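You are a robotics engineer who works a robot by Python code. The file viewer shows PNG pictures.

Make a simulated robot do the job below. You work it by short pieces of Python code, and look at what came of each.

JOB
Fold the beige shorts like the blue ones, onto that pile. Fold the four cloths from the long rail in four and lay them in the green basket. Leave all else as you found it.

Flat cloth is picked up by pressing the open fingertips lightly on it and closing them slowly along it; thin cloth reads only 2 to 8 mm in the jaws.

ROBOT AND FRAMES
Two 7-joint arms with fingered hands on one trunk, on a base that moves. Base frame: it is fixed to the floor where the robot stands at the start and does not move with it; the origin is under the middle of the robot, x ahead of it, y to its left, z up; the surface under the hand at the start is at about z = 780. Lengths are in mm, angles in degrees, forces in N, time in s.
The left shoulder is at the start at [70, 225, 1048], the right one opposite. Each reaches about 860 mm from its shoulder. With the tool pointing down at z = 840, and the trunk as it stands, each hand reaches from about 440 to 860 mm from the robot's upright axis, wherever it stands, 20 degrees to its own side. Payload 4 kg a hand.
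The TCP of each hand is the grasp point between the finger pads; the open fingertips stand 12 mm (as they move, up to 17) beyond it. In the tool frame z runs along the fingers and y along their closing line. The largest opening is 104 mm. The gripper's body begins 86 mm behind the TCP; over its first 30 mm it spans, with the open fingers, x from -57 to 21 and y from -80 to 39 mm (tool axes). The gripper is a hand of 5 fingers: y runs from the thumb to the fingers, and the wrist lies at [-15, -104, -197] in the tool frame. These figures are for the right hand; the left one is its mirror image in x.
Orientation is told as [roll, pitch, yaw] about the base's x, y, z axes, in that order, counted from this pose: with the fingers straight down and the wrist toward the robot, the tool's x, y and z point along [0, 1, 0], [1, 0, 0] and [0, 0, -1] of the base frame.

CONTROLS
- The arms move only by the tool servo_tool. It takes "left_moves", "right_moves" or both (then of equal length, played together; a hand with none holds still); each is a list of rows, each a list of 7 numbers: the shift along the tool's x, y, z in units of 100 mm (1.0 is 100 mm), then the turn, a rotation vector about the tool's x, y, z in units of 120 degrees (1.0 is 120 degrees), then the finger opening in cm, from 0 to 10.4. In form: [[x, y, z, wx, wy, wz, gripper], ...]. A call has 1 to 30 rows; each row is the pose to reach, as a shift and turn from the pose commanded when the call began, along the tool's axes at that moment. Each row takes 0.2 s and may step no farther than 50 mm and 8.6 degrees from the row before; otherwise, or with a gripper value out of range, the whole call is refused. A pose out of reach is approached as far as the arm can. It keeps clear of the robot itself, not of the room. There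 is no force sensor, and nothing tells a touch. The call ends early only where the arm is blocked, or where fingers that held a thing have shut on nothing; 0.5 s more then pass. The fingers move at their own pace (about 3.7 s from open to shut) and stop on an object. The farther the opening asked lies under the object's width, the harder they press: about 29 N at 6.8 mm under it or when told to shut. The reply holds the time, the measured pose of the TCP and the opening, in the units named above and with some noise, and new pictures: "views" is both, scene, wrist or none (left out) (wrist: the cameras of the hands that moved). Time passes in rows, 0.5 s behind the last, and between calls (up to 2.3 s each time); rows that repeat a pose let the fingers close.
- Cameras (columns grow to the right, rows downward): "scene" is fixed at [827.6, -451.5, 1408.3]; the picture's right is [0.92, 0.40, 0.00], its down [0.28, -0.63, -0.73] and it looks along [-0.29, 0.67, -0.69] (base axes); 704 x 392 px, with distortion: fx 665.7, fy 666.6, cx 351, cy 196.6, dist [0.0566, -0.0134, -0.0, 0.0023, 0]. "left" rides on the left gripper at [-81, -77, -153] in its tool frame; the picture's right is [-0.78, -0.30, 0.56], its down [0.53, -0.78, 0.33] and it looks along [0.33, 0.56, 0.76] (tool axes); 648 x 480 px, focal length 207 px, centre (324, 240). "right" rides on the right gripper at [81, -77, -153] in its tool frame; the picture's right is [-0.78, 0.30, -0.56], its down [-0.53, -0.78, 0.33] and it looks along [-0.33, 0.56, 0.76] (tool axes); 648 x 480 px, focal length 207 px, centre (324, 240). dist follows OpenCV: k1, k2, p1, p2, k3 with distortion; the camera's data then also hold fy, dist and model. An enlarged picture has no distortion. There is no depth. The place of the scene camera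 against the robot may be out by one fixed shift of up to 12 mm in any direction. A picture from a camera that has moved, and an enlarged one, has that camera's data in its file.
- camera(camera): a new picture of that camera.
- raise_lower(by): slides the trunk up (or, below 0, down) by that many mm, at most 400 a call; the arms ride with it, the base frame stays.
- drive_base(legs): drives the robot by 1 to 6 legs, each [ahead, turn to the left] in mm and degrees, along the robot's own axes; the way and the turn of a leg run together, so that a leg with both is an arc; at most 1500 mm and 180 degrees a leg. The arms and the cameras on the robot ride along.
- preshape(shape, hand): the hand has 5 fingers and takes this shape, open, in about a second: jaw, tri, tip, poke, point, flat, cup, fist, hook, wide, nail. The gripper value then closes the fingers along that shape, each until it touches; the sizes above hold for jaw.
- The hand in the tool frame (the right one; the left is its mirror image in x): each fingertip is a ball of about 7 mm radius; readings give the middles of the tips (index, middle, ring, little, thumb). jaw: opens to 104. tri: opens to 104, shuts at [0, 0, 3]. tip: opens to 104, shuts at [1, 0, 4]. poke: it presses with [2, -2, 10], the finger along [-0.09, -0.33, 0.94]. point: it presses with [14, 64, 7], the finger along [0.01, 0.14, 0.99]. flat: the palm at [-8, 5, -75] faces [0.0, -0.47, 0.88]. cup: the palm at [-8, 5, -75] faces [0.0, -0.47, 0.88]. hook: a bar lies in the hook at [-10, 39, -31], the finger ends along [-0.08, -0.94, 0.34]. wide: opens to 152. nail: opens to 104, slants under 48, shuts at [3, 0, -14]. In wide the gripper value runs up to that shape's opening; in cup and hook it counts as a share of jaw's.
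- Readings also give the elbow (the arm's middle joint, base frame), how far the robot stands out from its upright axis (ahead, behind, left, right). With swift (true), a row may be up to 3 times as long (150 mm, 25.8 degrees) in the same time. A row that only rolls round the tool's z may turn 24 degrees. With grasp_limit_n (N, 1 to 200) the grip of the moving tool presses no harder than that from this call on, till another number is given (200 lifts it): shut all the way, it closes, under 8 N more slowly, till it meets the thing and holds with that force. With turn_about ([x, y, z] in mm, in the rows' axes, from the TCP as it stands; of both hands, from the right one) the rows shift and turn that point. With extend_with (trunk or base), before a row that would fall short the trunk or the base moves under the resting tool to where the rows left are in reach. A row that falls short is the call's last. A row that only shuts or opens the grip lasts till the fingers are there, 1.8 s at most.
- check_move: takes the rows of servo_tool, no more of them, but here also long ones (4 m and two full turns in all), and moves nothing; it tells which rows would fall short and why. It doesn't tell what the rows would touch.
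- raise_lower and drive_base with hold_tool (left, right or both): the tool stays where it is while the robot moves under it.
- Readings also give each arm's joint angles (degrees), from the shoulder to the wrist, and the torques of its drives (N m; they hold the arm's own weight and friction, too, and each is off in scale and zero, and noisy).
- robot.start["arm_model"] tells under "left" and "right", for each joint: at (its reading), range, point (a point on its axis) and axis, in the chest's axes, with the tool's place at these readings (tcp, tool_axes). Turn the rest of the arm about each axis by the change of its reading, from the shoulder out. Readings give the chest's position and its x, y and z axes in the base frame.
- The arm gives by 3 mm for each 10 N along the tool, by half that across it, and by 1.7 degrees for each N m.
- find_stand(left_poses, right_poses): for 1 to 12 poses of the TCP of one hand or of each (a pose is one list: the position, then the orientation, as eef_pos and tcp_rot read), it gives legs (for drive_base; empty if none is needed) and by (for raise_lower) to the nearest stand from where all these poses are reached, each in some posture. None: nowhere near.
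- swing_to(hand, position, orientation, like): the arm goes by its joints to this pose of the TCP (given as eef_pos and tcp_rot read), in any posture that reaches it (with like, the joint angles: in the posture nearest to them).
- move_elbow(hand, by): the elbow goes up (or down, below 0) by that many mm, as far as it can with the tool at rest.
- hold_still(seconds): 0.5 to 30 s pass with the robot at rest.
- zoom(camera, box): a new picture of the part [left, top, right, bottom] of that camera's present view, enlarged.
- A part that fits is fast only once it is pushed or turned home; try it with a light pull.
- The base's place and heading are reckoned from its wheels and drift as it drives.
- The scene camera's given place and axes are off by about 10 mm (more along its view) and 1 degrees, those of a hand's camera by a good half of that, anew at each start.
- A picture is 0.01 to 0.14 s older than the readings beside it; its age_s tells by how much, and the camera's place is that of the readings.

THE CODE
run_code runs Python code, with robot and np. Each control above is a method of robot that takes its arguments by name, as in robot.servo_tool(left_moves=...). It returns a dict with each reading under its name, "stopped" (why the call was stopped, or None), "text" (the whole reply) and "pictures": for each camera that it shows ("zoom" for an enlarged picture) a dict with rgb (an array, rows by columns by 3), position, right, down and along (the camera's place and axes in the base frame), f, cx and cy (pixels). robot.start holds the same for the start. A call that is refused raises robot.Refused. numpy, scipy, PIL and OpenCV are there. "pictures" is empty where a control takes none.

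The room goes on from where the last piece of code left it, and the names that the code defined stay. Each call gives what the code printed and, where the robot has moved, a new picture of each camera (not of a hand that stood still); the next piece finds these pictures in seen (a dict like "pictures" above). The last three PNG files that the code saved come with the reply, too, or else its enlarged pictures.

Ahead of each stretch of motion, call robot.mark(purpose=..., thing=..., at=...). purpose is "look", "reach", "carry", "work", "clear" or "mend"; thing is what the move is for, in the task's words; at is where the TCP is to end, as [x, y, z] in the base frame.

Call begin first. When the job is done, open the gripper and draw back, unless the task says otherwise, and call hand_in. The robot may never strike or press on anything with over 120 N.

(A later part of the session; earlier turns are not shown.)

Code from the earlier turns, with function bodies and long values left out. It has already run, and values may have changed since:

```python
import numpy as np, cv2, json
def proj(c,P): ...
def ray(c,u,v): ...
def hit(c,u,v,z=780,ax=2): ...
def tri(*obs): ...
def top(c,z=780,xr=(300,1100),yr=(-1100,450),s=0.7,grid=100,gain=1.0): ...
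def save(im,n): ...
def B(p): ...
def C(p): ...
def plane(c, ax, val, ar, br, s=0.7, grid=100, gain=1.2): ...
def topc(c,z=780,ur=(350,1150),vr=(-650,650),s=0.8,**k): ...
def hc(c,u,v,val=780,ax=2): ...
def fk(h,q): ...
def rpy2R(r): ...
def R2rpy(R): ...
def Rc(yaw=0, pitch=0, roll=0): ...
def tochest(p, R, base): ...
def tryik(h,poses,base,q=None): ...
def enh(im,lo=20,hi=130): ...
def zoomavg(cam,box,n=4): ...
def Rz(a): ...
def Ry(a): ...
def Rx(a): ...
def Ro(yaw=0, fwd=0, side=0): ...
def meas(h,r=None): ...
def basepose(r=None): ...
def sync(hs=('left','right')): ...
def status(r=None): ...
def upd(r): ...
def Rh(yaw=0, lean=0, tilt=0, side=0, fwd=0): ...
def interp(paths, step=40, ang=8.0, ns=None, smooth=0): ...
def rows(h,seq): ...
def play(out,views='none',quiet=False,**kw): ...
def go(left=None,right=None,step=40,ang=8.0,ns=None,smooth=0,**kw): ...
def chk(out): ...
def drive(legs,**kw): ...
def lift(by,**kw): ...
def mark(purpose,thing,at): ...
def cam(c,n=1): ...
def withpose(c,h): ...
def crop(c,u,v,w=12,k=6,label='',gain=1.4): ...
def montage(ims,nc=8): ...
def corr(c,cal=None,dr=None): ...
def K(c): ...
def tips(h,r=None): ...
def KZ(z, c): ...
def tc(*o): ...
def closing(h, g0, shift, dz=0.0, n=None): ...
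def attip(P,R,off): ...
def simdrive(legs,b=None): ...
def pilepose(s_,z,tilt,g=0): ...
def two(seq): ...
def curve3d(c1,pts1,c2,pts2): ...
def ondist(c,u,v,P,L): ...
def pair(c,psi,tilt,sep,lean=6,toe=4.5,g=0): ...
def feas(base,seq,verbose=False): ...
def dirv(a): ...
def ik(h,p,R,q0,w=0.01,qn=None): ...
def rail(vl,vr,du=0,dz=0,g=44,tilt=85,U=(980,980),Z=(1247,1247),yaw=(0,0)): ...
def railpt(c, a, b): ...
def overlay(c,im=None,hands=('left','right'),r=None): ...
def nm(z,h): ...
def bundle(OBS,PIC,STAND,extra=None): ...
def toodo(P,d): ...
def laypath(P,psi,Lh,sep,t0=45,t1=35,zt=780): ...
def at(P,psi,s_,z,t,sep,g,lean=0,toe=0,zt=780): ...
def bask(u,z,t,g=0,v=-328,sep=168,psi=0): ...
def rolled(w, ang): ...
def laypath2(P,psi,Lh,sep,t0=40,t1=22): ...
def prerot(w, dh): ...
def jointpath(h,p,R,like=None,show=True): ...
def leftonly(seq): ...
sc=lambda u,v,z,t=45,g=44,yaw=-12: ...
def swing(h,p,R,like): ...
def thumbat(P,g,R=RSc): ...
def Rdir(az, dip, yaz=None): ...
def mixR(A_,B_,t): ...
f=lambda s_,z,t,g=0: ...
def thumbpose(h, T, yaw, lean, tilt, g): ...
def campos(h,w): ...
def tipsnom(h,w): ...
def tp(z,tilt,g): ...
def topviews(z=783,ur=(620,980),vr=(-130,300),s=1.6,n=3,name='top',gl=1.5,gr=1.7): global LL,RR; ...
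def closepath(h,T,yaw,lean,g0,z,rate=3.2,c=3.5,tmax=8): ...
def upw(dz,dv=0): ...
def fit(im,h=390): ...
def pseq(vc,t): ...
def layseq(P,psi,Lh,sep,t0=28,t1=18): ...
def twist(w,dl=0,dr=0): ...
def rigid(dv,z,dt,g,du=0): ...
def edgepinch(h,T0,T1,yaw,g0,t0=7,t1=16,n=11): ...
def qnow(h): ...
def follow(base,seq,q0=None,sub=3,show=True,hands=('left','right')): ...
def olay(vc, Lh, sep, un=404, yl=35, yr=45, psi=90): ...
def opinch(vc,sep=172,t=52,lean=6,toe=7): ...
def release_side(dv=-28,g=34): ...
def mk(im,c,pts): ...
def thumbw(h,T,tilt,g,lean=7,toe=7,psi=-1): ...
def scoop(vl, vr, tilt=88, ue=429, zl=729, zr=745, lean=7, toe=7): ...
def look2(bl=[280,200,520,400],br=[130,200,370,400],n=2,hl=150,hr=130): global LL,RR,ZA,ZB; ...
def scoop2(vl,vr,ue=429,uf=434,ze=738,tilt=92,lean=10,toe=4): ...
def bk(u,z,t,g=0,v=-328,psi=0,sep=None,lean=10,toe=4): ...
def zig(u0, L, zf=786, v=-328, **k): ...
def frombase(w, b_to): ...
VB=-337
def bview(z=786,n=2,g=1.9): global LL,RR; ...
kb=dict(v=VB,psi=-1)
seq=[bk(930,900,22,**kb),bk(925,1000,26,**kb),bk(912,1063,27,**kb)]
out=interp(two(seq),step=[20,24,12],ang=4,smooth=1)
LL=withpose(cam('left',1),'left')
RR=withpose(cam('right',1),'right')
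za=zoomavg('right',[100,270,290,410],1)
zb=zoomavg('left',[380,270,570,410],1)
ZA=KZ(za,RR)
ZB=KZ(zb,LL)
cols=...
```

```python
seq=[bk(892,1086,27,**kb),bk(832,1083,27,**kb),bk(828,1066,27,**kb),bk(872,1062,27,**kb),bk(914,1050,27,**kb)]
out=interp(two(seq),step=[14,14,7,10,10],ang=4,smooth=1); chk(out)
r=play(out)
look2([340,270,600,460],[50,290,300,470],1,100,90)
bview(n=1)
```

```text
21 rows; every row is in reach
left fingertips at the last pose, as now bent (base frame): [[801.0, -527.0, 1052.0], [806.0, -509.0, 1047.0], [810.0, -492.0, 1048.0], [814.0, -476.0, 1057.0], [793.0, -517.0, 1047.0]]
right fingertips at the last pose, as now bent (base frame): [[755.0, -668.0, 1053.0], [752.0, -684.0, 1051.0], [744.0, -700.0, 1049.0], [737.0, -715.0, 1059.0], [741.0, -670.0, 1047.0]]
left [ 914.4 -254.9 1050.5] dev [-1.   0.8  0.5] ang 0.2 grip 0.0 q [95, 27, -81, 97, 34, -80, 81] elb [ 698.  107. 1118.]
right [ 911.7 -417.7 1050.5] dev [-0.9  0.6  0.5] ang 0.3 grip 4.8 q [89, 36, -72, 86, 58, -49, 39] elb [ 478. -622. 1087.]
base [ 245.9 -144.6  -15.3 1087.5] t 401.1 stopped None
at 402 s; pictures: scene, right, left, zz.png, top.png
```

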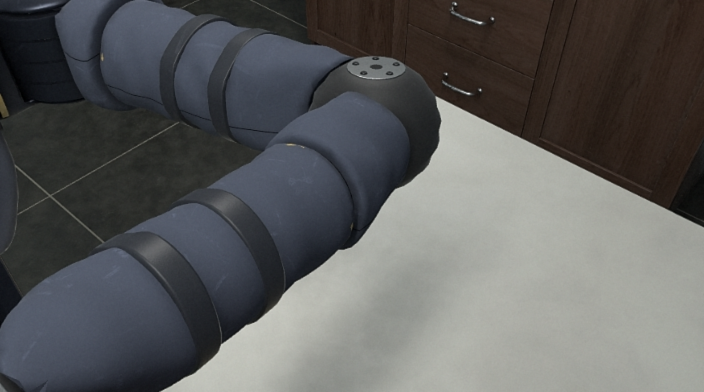

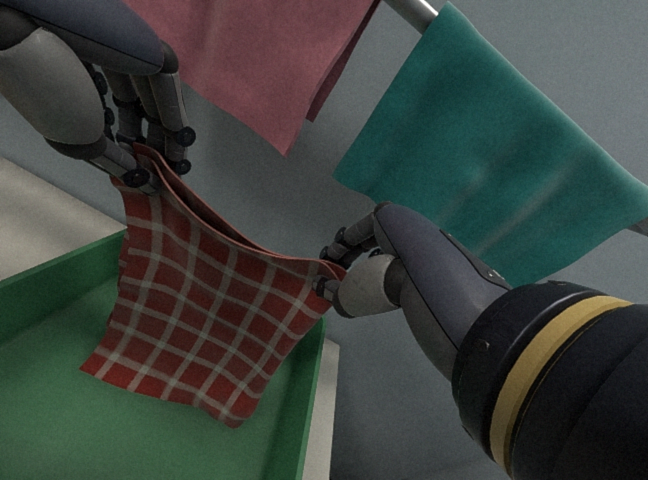

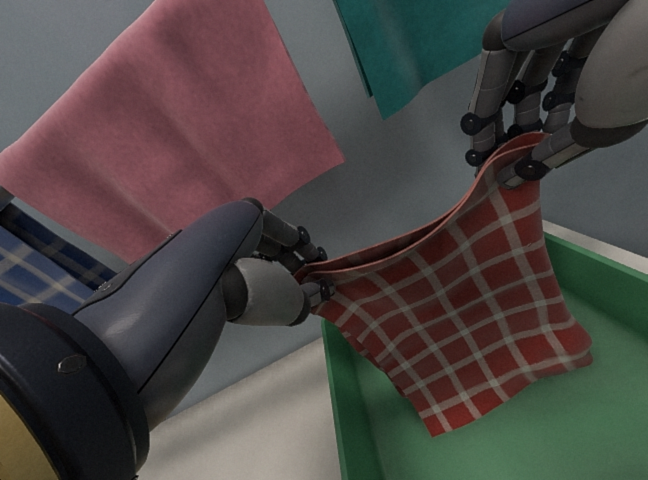

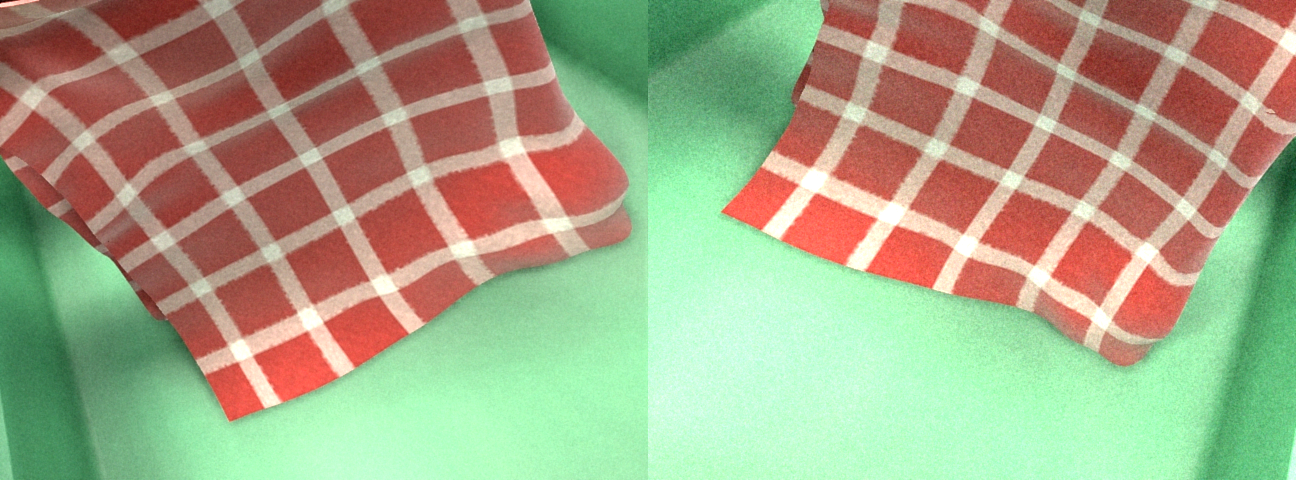

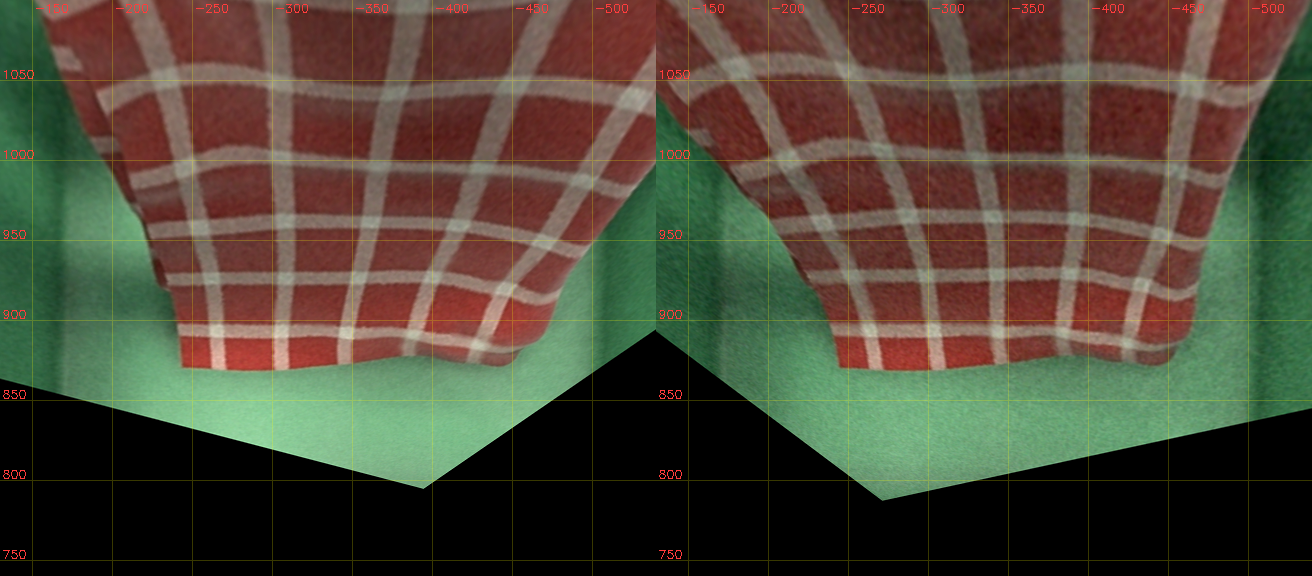

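```python
a,b=zig(874,280,**kb)
seq=[bk(948,1020,35,**kb),bk(984,980,34,**kb),bk(1010,932,28,**kb)]+b[:3]
out=interp(two(seq),step=[12,14,14,14,14,12],ang=4,smooth=1); chk(out)
mark('work','red checked cloth',b[-1][1][0])
r=play(out)
look2([310,170,648,400],[40,180,360,400],2,110,100)
bview()
```

```text
24 rows; every row is in reach
left fingertips at the last pose, as now bent (base frame): [[802.0, -527.0, 835.0], [805.0, -508.0, 831.0], [809.0, -492.0, 832.0], [815.0, -477.0, 842.0], [792.0, -517.0, 833.0]]
right fingertips at the last pose, as now bent (base frame): [[756.0, -669.0, 836.0], [752.0, -684.0, 834.0], [743.0, -700.0, 833.0], [738.0, -716.0, 842.0], [741.0, -670.0, 833.0]]
left [ 914.5 -255.8  835.8] dev [-0.9 -0.1  0.8] ang 0.2 grip 0.0 q [78, 27, -90, 92, 25, -68, 91] elb [ 693.  104. 1023.]
right [ 912.  -418.6  835.5] dev [-0.6 -0.4  0.5] ang 0.3 grip 4.8 q [73, 32, -80, 78, 52, -37, 41] elb [ 479. -606. 1008.]
base [ 245.9 -144.6  -15.3 1087.8] t 407.1 stopped None
at 407 s; pictures: scene, right, left, zz.png, top.png
```

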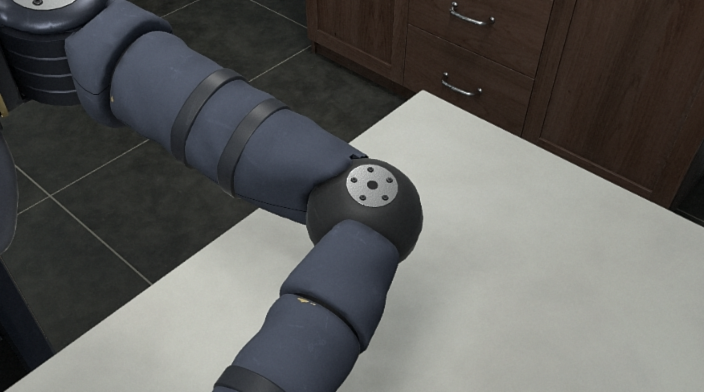

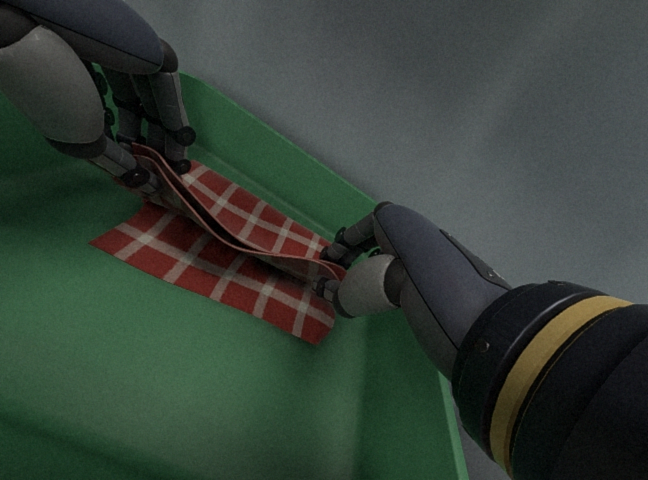

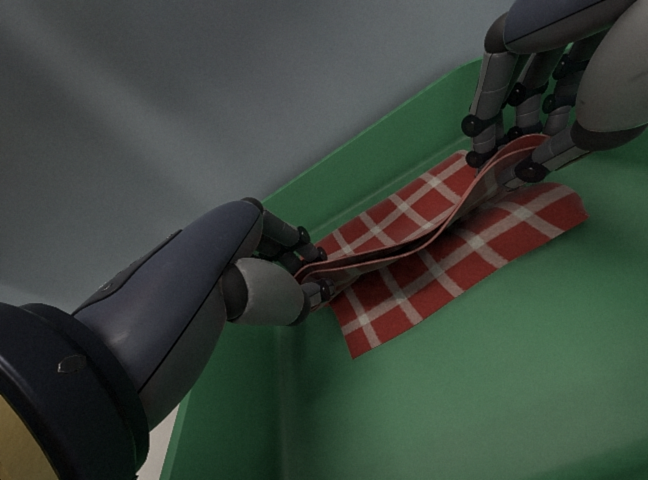

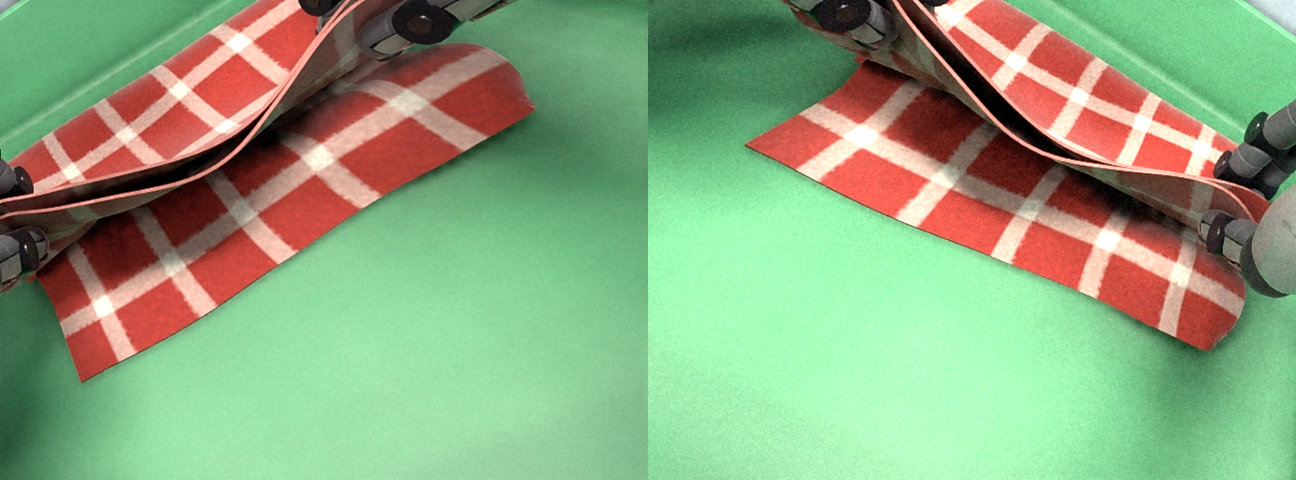

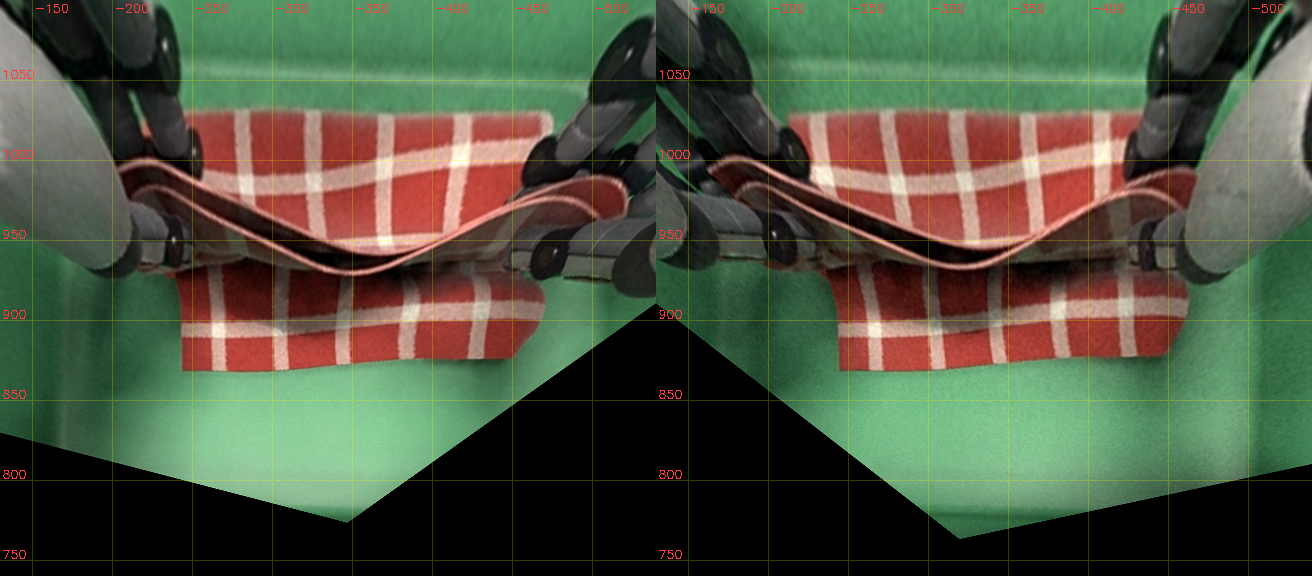

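```python
kb2=dict(v=-344,psi=0.5)
end=bk(897,805,15,**kb2)
rel=[bk(887,806,14,26,**kb2),bk(872,808,11,30,**kb2),bk(872,850,10,34,**kb2),bk(890,935,16,36,**kb2)]
out=interp(two([end]+rel),step=[9,8,7,18,26],ang=4,ns=[1,6,1,1,1]); chk(out)
r=play({h:o[:len(o)-0] for h,o in interp(two([end]),step=9,ang=4).items()},quiet=True)
mark('clear','red checked cloth',rel[-1][1][0])
r=play(interp(two(rel),step=[8,7,18,26],ang=4,ns=[6,1,1,1]))
look2([310,170,648,440],[20,180,360,450],2,110,100)
bview()
```

```text
21 rows; every row is in reach
left fingertips at the last pose, as now bent (base frame): [[775.0, -526.0, 935.0], [778.0, -507.0, 931.0], [781.0, -491.0, 932.0], [787.0, -475.0, 942.0], [765.0, -516.0, 933.0]]
right fingertips at the last pose, as now bent (base frame): [[732.0, -668.0, 936.0], [730.0, -684.0, 934.0], [721.0, -700.0, 932.0], [717.0, -716.0, 942.0], [718.0, -670.0, 933.0]]
left [ 887.7 -262.2  936. ] dev [-1.6  0.5  1. ] ang 0.2 grip 36.6 q [86, 26, -85, 98, 35, -80, 88] elb [ 699.  100. 1071.]
right [ 890.1 -425.1  935.8] dev [-0.6  0.2  0.8] ang 0.2 grip 34.5 q [83, 37, -79, 85, 64, -46, 36] elb [ 469. -627. 1060.]
base [ 245.8 -144.6  -15.3 1088.5] t 412.3 stopped None
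at 412 s; pictures: scene, right, left, zz.png, top.png
```

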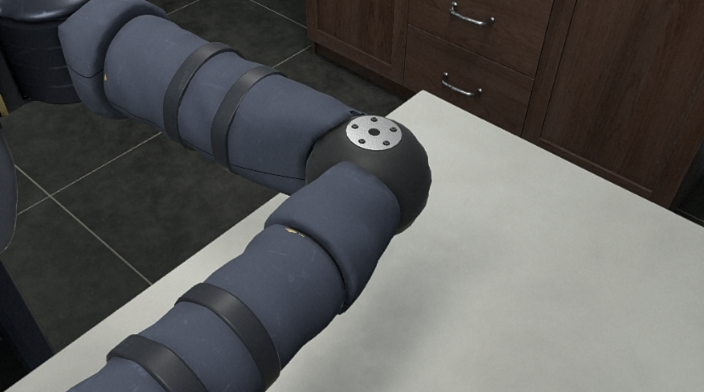

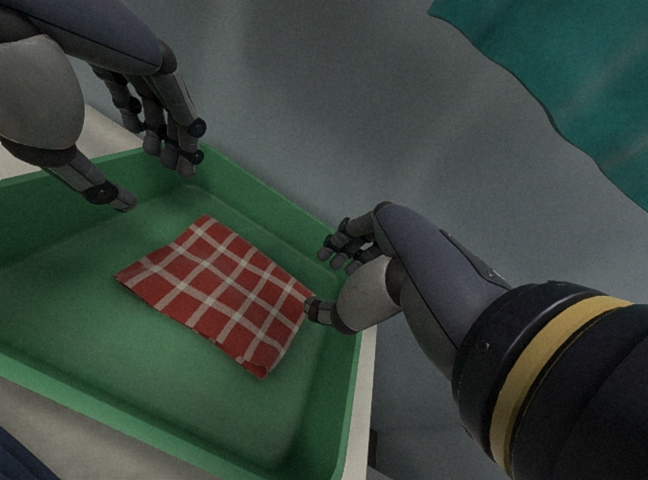

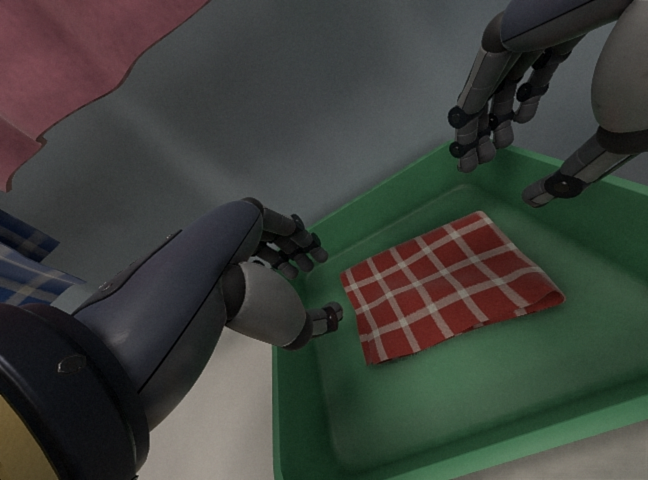

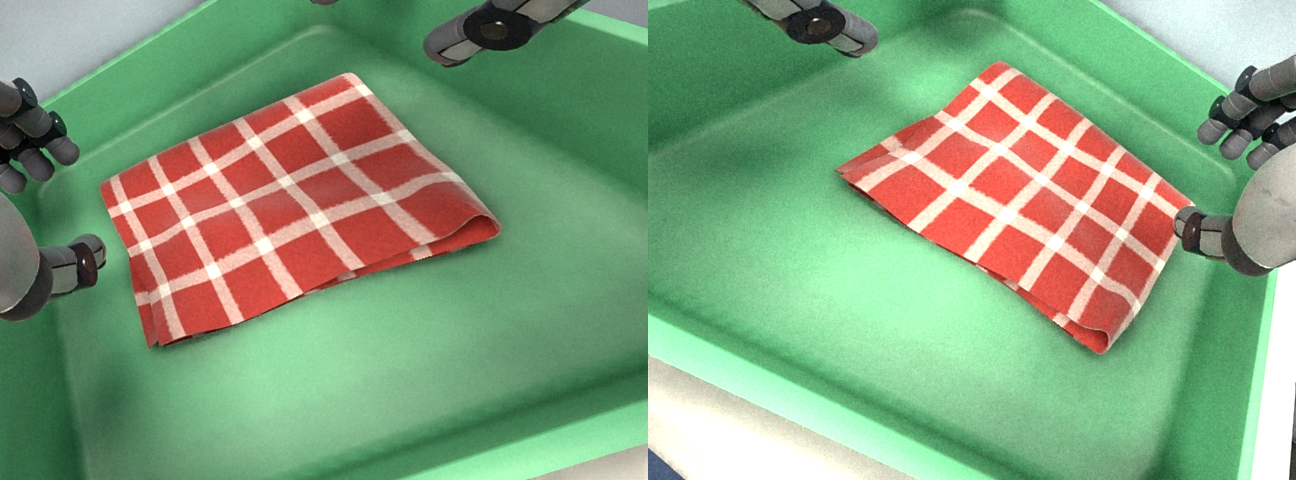

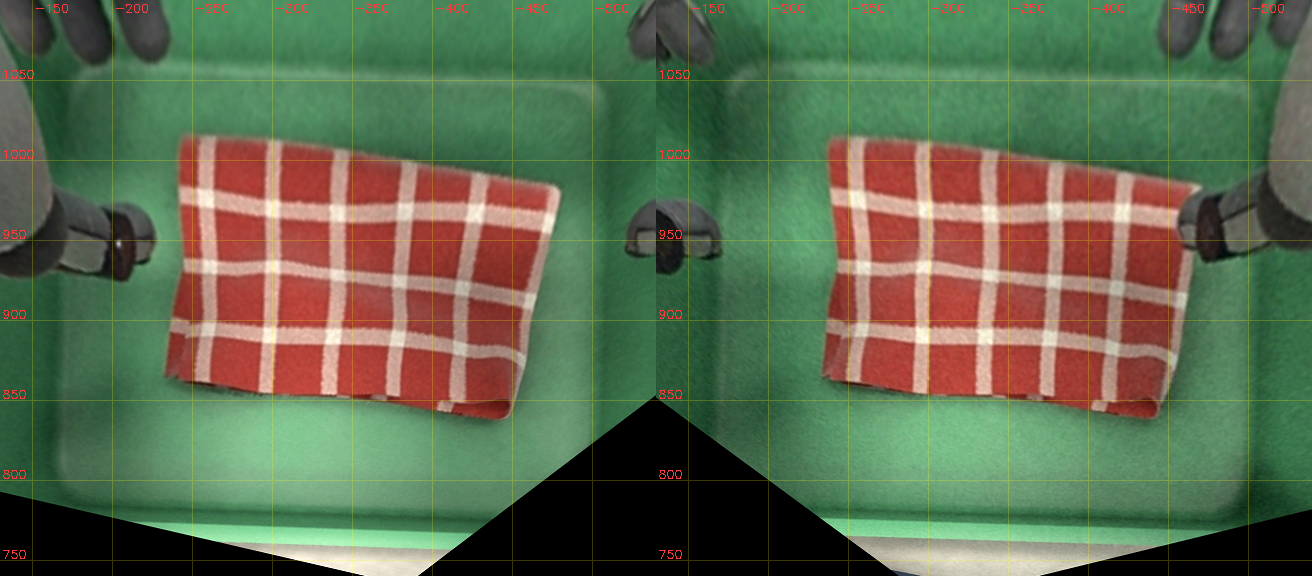

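```python
for n,a,b in [('3rd,c5',(360,88),(502,190)),('3rd,c4',(306,116),(455,176)),('3rd,c3',(251,146),(423,146)),('2nd,c5',(395,137),(478,233)),('2nd,c4',(337,160),(436,207)),('1st,c5',(393,191),(450,277)),('1st,c4',(318,217),(408,243)),('1st,c3',(265,246),(360,217)),('1st c1',(166,294),(262,156)),('near right corner',(498,230),(455,352)),('far left',(102,186),(352,62))]:
    print(n,tc((ZB,*a),(ZA,*b)))
look2([470,265,590,355],[170,300,290,390],5,90,80)
```

```text
3rd,c5 ([885.0, -405.0, 904.0], [1.6, 1.6])
3rd,c4 ([883.0, -379.0, 901.0], [1.9, 1.9])
3rd,c3 ([896.0, -354.0, 888.0], [0.6, 0.6])
2nd,c5 ([868.0, -407.0, 882.0], [1.8, 1.8])
2nd,c4 ([868.0, -380.0, 886.0], [0.9, 0.9])
1st,c5 ([870.0, -413.0, 816.0], [0.8, 0.8])
1st,c4 ([886.0, -377.0, 793.0], [0.5, 0.5])
1st,c3 ([887.0, -338.0, 790.0], [0.1, 0.1])
1st c1 ([887.0, -262.0, 798.0], [1.5, 1.5])
near right corner ([837.0, -440.0, 797.0], [0.2, 0.2])
far left ([993.0, -251.0, 807.0], [0.4, 0.4])
at 412 s; pictures: zz.png
```

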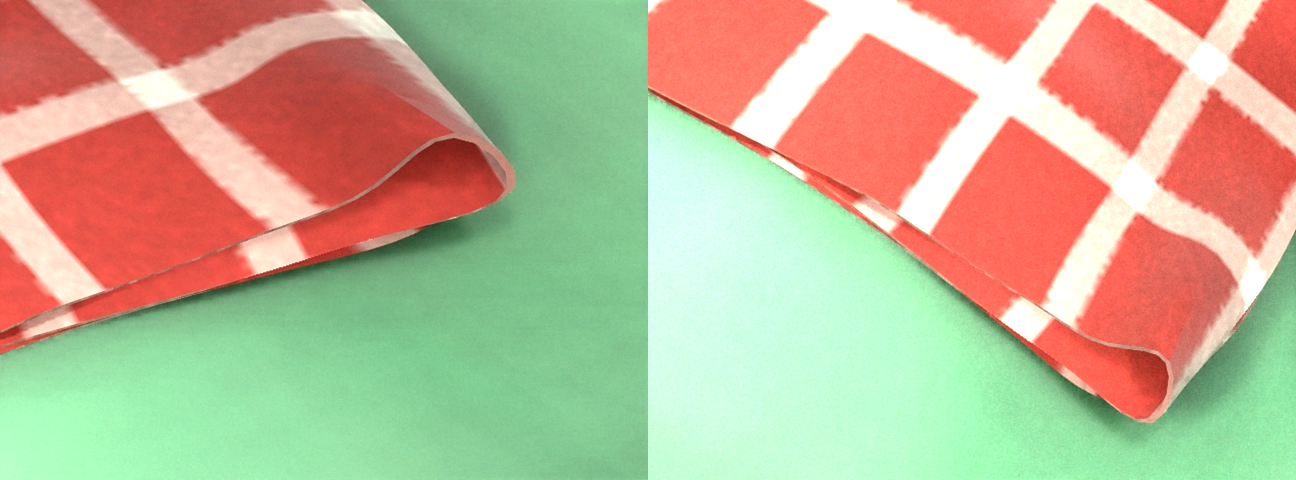

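```python
U=(987,985); Z=(1249,1249)
for hd in (-15,-5,5,15):
    b=(246,-145,hd,1088); print(hd)
    follow(b,[rail(213,-23,-100,0,40,85,U,Z),rail(213,-23,0,0,40,80,U,Z),rail(213,-23,-205,125,0,60,U,Z)])
Lk,Rk=K(LL),K(RR)
```

```text
-15
l [887, 213, 1249] e0 m26/j4 [99, 100, -84, 118, -30, -36, 112] elb [422, 381, 1085]
l [987, 213, 1249] e0 m46/j4 [99, 85, -83, 98, -25, -30, 107] elb [504, 357, 1098]
l [782, 213, 1374] e0 m32/j4 [123, 87, -57, 112, 61, -71, 32] elb [478, 366, 1116]
r [885, -23, 1249] e0 m3/j2 [103, -20, -90, 69, -20, -76, 98] elb [575, -331, 1156]
r [985, -23, 1249] e35 m1/j2 [103, -22, -90, 49, -18, -54, 104] elb [573, -318, 1155]
r [780, -23, 1374] e2 m9/j2 [143, -14, -87, 71, 46, -74, 87] elb [465, -332, 1339]
-5
l [887, 213, 1249] e0 m31/j4 [89, 82, -75, 113, -31, -38, 112] elb [426, 391, 1092]
l [987, 213, 1249] e0 m52/j4 [92, 68, -77, 92, -27, -30, 107] elb [504, 357, 1098]
l [782, 213, 1374] e0 m34/j4 [129, 78, -73, 110, 59, -61, 40] elb [427, 385, 1149]
r [885, -23, 1249] e0 m16/j2 [101, -7, -89, 80, -21, -83, 93] elb [619, -343, 1152]
r [985, -23, 1249] e0 m9/j2 [102, -14, -90, 53, -17, -63, 99] elb [612, -302, 1152]
r [780, -23, 1374] e0 m17/j2 [139, -6, -87, 79, 43, -83, 85] elb [511, -342, 1337]
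5
l [887, 213, 1249] e0 m38/j4 [83, 64, -68, 106, -31, -37, 107] elb [429, 388, 1077]
l [987, 213, 1249] e0 m60/j4 [88, 50, -71, 82, -29, -27, 105] elb [502, 344, 1088]
l [782, 213, 1374] e0 m39/j4 [131, 67, -82, 105, 57, -51, 47] elb [380, 390, 1187]
r [885, -23, 1249] e0 m28/j2 [95, 5, -83, 91, -27, -87, 83] elb [664, -345, 1119]
r [985, -23, 1249] e0 m25/j2 [99, 2, -87, 68, -19, -71, 92] elb [659, -325, 1142]
r [780, -23, 1374] e0 m26/j6 [141, 4, -92, 87, 44, -89, 86] elb [541, -346, 1346]
15
l [887, 213, 1249] e0 m47/j4 [81, 47, -65, 97, -33, -32, 105] elb [426, 372, 1061]
l [987, 213, 1249] e0 m49/j4 [87, 32, -67, 71, -35, -21, 106] elb [495, 318, 1080]
l [782, 213, 1374] e0 m37/j1 [133, 55, -92, 99, 56, -41, 55] elb [334, 379, 1230]
r [885, -23, 1249] e0 m27/j6 [86, 17, -72, 100, -34, -88, 71] elb [702, -334, 1071]
r [985, -23, 1249] e0 m38/j2 [88, 15, -70, 81, -29, -73, 77] elb [702, -324, 1082]
r [780, -23, 1374] e0 m6/j6 [99, -6, -41, 95, -16, -109, 35] elb [669, -215, 1153]
at 412 s; pictures: none, as the robot has not moved
```

```python
mark('reach','blue checked cloth',[985,-23,1249])
r=drive([[0,19]])
seq=[(([860,70,1060],Rz(10)@Ry(-48)@Rh(0,-4),40),([870,-125,1060],Rz(10)@Ry(-48)@Rh(0,4),40)),rail(208,-22,-115,-20,40,78,U,Z),rail(213,-23,-95,0,40,85,U,Z)]
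out=interp(two(seq),step=[35,35,20],ang=7,smooth=2); chk(out)
print(min(np.linalg.norm(campos('left',a)-campos('right',b)) for a,b in zip(out['left'],out['right'])))
```

```text
left [892.3 -44.8 935.2] dev [0. 0. 0.] ang 0.0 grip 36.6 q [86, 26, -85, 98, 35, -80, 88] elb [ 595.  236. 1071.]
right [ 947.1 -198.7  935.4] dev [0. 0. 0.] ang 0.0 grip 34.5 q [83, 37, -79, 85, 64, -46, 36] elb [ 615. -528. 1060.]
base [ 247.3 -142.     3.9 1088.5] t 414.3 stopped None
15 rows; every row is in reach
left fingertips at the last pose, as now bent (base frame): [[919.0, -71.0, 1274.0], [924.0, -54.0, 1274.0], [925.0, -37.0, 1274.0], [918.0, -19.0, 1278.0], [915.0, -63.0, 1223.0]]
right fingertips at the last pose, as now bent (base frame): [[850.0, -284.0, 1273.0], [845.0, -300.0, 1273.0], [837.0, -315.0, 1275.0], [820.0, -326.0, 1277.0], [843.0, -288.0, 1223.0]]
57.48614370880385
at 414 s; pictures: scene, right, left
```

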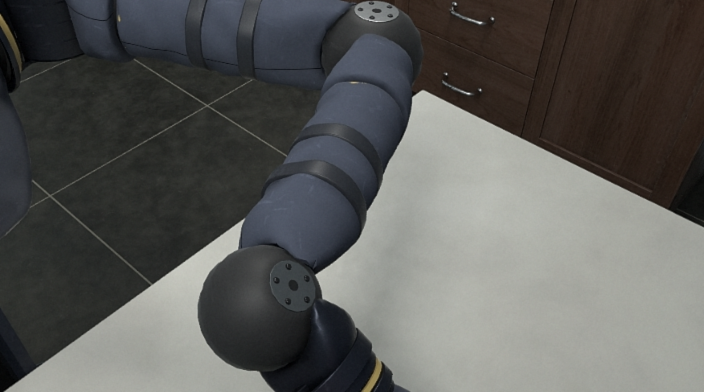

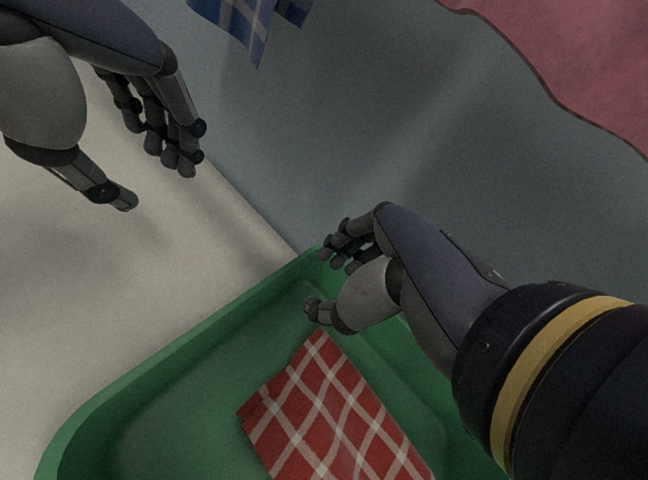

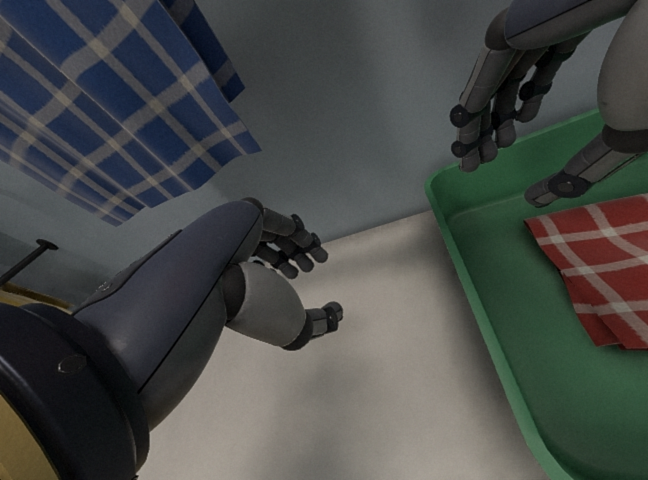

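```python
r=play(out)
look2([250,130,470,330],[180,130,400,330],2,150,140)
a=plane(K(LL),0,980,(1000,1300),(-110,300),1.55,grid=50,gain=1.6); b=plane(K(RR),0,980,(1000,1300),(-110,300),1.55,grid=50,gain=1.6)
save(np.hstack([a,b]),'top')
```

```text
left [ 891.4  213.7 1248.1] dev [-0.6  0.7 -0.9] ang 0.2 grip 39.8 q [89, 66, -75, 106, -32, -38, 110] elb [ 431.  391. 1090.]
right [ 890.   -22.2 1248.8] dev [-0.   0.8 -0.2] ang 0.2 grip 39.2 q [95, 4, -83, 89, -27, -85, 84] elb [ 659. -345. 1119.]
base [ 247.3 -142.     3.9 1088. ] t 417.8 stopped None
at 418 s; pictures: scene, right, left, zz.png, top.png
```

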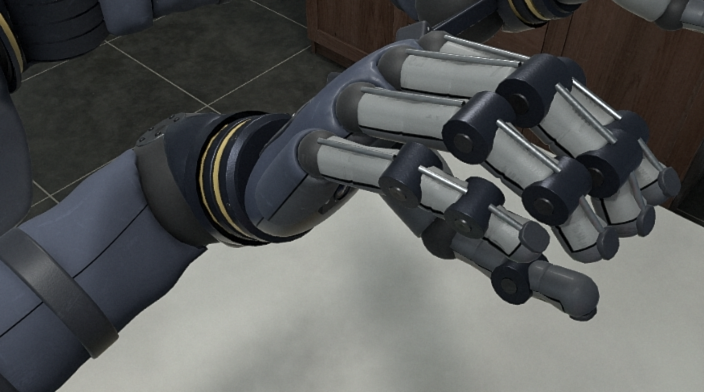

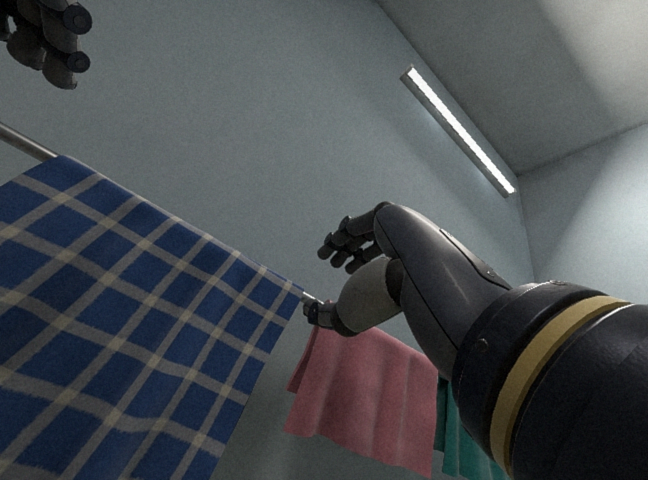

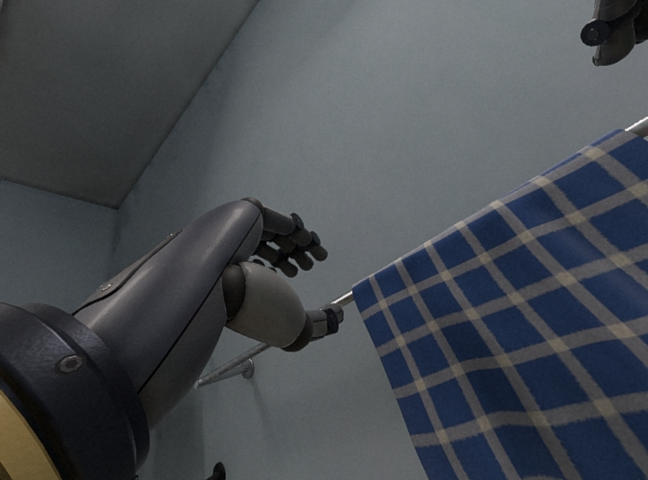

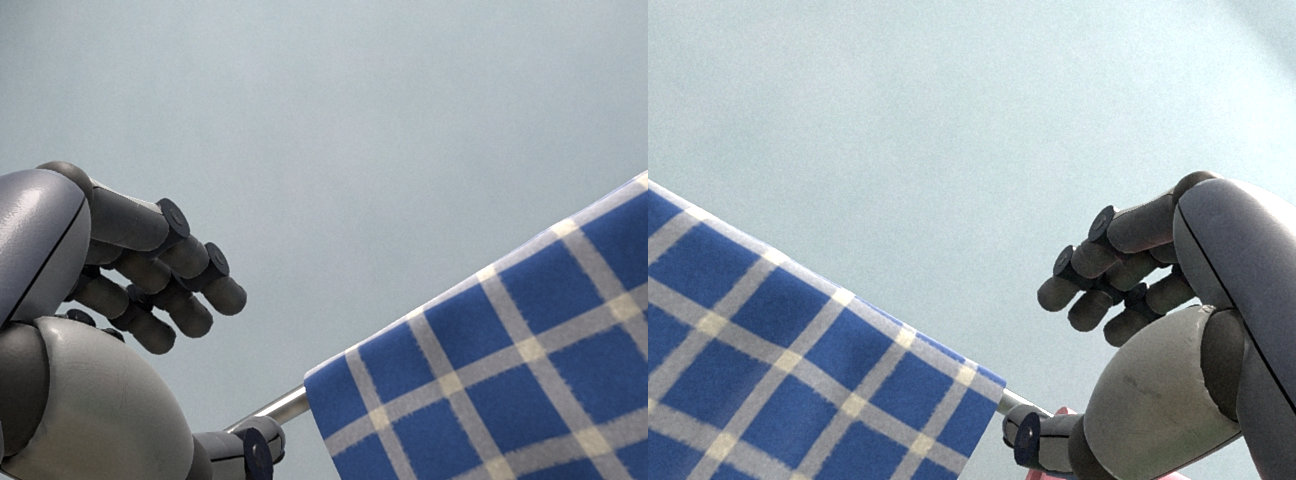

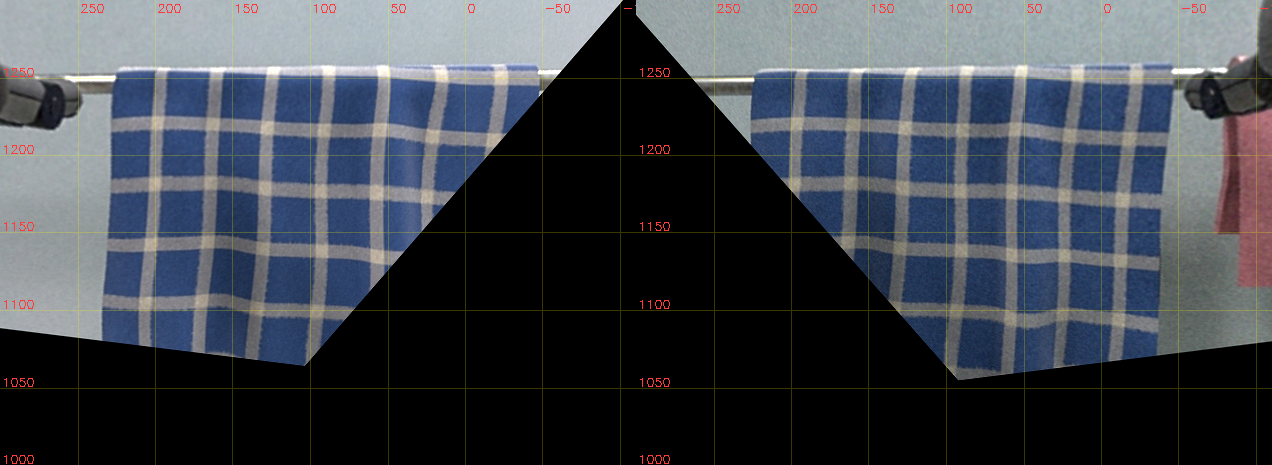

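```python
def match(P,c1,c2,ax=0,rng=(-25,25),half=14,step=0.5):
    # depth along counter axis ax at which the two pictures agree best, round the point P
    best=[]
    for d in np.arange(rng[0],rng[1]+.01,step):
        a,b=[i for i in range(3) if i!=ax]; g=np.arange(-half,half+.1,1.0); A,Bb=np.meshgrid(g,g); Q=np.zeros(A.shape+(3,)); Q[...,a]=P[a]+A; Q[...,b]=P[b]+Bb; Q[...,ax]=P[ax]+d
        ims=[]
        for c in (c1,c2):
            uv=proj(c,B(Q)).astype(np.float32); im=cv2.remap(np.ascontiguousarray(c['rgb']),uv[...,0],uv[...,1],cv2.INTER_LINEAR).astype(float); im-=im.mean((0,1)); ims.append(im/ (np.linalg.norm(im)+1e-6))
        best.append(((ims[0]*ims[1]).sum(),P[ax]+d))
    s,d=max(best); return round(d,1),round(s,2)
LL=withpose(cam('left',4),'left'); RR=withpose(cam('right',4),'right'); Lk,Rk=K(LL),K(RR)
for z in (1242,1215): print(z,[(v,match(np.array([980,v,z]),Lk,Rk)) for v in (197,160,123,88,52,15,-20)])
zl=KZ(zoomavg('left',[325,255,405,315],3),LL); zr=KZ(zoomavg('right',[255,255,335,315],3),RR); zl2=KZ(zoomavg('left',[568,100,648,160],3),LL); zr2=KZ(zoomavg('right',[10,125,90,185],3),RR)
save(np.vstack([np.hstack([enh(zl['rgb'],0,150),enh(zr['rgb'],0,150)]),np.hstack([enh(zr2['rgb'],0,150),enh(zl2['rgb'],0,150)])]),'zz')
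```

```text
1242 [(197, (np.float64(990.0), np.float64(0.98))), (160, (np.float64(987.0), np.float64(0.99))), (123, (np.float64(983.5), np.float64(1.0))), (88, (np.float64(982.0), np.float64(1.0))), (52, (np.float64(980.0), np.float64(0.99))), (15, (np.float64(979.5), np.float64(0.99))), (-20, (np.float64(978.0), np.float64(0.99)))]
1215 [(197, (np.float64(989.0), np.float64(0.99))), (160, (np.float64(990.0), np.float64(0.99))), (123, (np.float64(984.0), np.float64(1.0))), (88, (np.float64(985.5), np.float64(0.99))), (52, (np.float64(978.5), np.float64(0.97))), (15, (np.float64(982.0), np.float64(0.97))), (-20, (np.float64(999.0), np.float64(0.54)))]
at 418 s; pictures: zz.png
```

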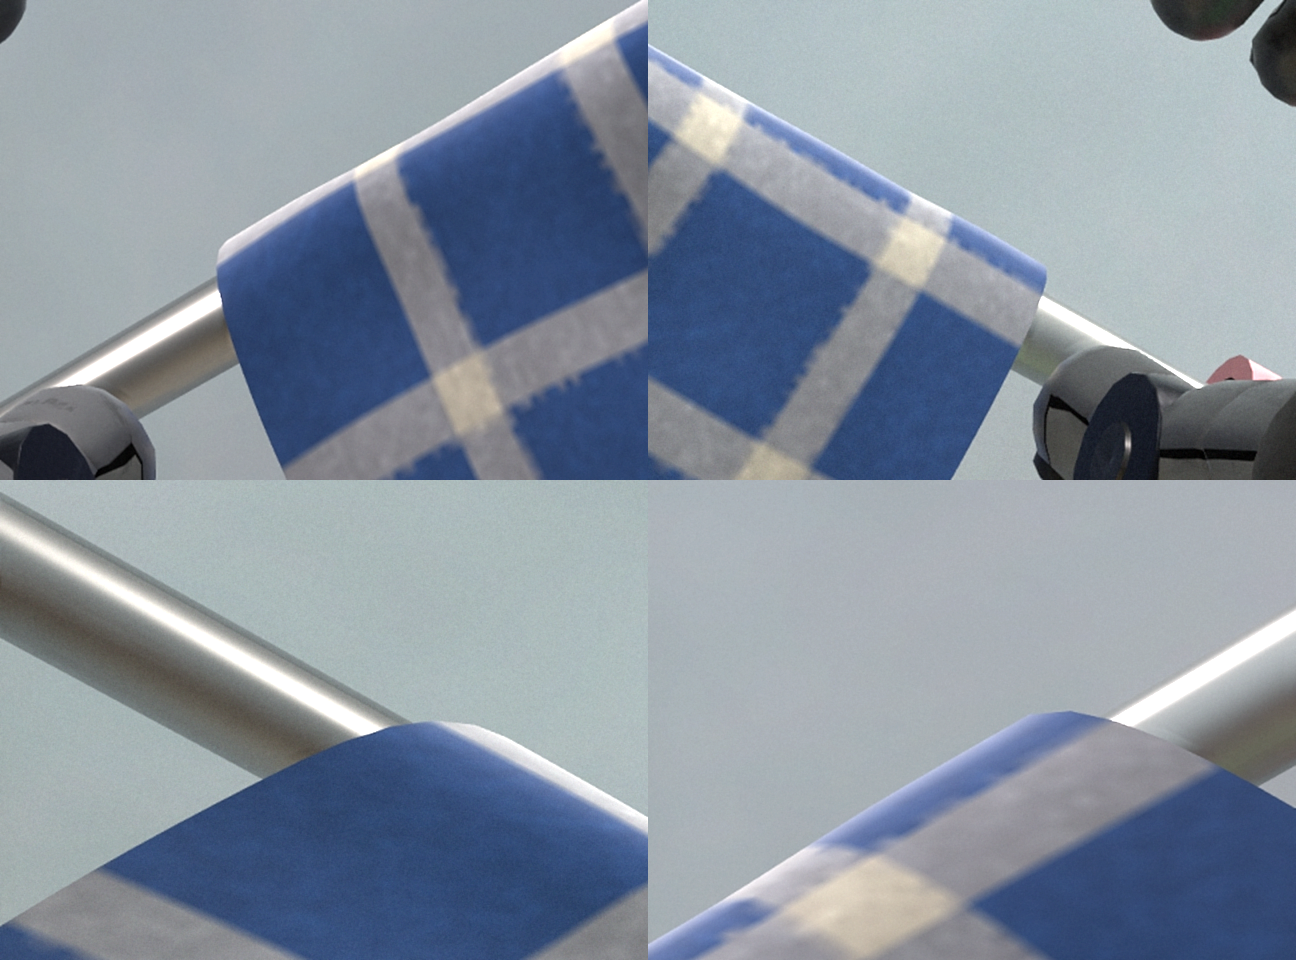

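```python
def railz(c,a,b,u): 
    A=hc(c,*a,u,0); Bb=hc(c,*b,u,0); return A,Bb,round((A[2]+Bb[2])/2,1)
print(railz(zl,(150,317),(180,380),996)); print(railz(zr2,(200,128),(150,238),996))
print(railz(zr,(412,305),(372,376),986)); print(railz(zl2,(552,185),(620,290),986))
print('left end',hc(zl,224,300,989,0),hc(zr2,380,250,989,0),'right end',hc(zr,385,310,978,0),hc(zl2,500,255,978,0))
print('top',hc(zl,330,185,993,0),hc(zr,330,228,983,0))
```

```text
(array([ 996. ,  245.1, 1255.7]), array([ 996. ,  244.6, 1244.3]), np.float64(1250.0))
(array([ 996. ,  253.1, 1255.4]), array([ 996. ,  246.2, 1241.9]), np.float64(1248.6))
(array([ 986. ,  -53.5, 1256.7]), array([ 986. ,  -51.9, 1243.1]), np.float64(1249.9))
(array([ 986. ,  -59.1, 1255.7]), array([ 986. ,  -53.8, 1243.3]), np.float64(1249.5))
left end [ 989.   229.1 1250.4] [ 989.   229.6 1251.7] right end [ 978.   -46.  1251.5] [ 978.   -45.8 1250.1]
top [ 993.   206.1 1258.9] [ 983.   -33.  1260.1]
at 418 s; pictures: none, as the robot has not moved
```

```python
U=(993,985); Z=(1249.5,1249.5); vl,vr=207,-24
def railgrab(vl,vr,U,Z,yaw=(-2,-2),g=40):
    seq=[rail(vl,vr,-10,0,g,81,U,Z,yaw),rail(vl,vr,0,0,g,80,U,Z,yaw),rail(vl,vr,0,0,4,80,U,Z,yaw),rail(vl,vr,0,0,0,80,U,Z,yaw)]
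    r=play(interp(two(seq),step=[18,5,5,5],ns=[1,2,8,1]),grasp_limit_n=10)
    for h in ('left','right'): print(h,tips(h).round(1).tolist())
    if r['stopped']: return r
    seq=[rail(vl,vr,-22,4,0,80,U,Z,yaw),rail(vl,vr,-22,4,0,80,U,Z,yaw)]
    r=play(interp(two(seq),step=[2.3,5],ns=[1,1]),grasp_limit_n=14)
    for h in ('left','right'): print(h,tips(h).round(1).tolist())
    return r
mark('reach','blue checked cloth',[985,-24,1249.5])
r=railgrab(vl,vr,U,Z)
look2([270,215,400,312],[248,215,378,312],2,150,150)
```

```text
left [ 990.3  207.5 1251.1] dev [-2.7  0.5  1.6] ang 0.2 grip 15.1 q [92, 51, -76, 82, -32, -26, 112] elb [ 504.  347. 1099.]
right [ 981.4  -22.9 1251.9] dev [-3.6  1.1  2.4] ang 0.1 grip 12.5 q [96, -1, -82, 66, -23, -71, 88] elb [ 655. -315. 1128.]
base [ 247.2 -142.1    3.9 1087.6] t 423.3 stopped None
left [[996.5, 201.1, 1265.2], [995.9, 218.6, 1265.6], [994.0, 235.0, 1261.3], [982.1, 250.6, 1266.2], [989.8, 207.6, 1239.4]]
right [[986.9, -16.9, 1263.1], [987.8, -33.8, 1265.3], [982.9, -51.3, 1261.8], [970.3, -65.2, 1263.9], [981.6, -22.3, 1240.9]]
left [ 970.7  207.7 1253.1] dev [-0.3  0.7 -0.4] ang 0.2 grip 6.0 q [92, 55, -77, 88, -28, -28, 109] elb [ 488.  358. 1101.]
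right [ 963.1  -22.7 1253.8] dev [0.1 1.3 0.3] ang 0.1 grip 5.9 q [96, 0, -81, 71, -22, -74, 86] elb [ 656. -321. 1127.]
base [ 247.3 -142.     3.9 1087.6] t 425.9 stopped None
left [[977.2, 200.6, 1263.6], [975.5, 218.3, 1261.3], [972.9, 235.4, 1258.7], [962.0, 250.7, 1264.1], [969.6, 206.8, 1250.0]]
right [[969.0, -17.4, 1262.3], [967.3, -34.4, 1261.7], [962.1, -50.8, 1257.4], [951.0, -65.1, 1262.0], [963.1, -20.8, 1248.3]]
at 427 s; pictures: scene, right, left, zz.png
```

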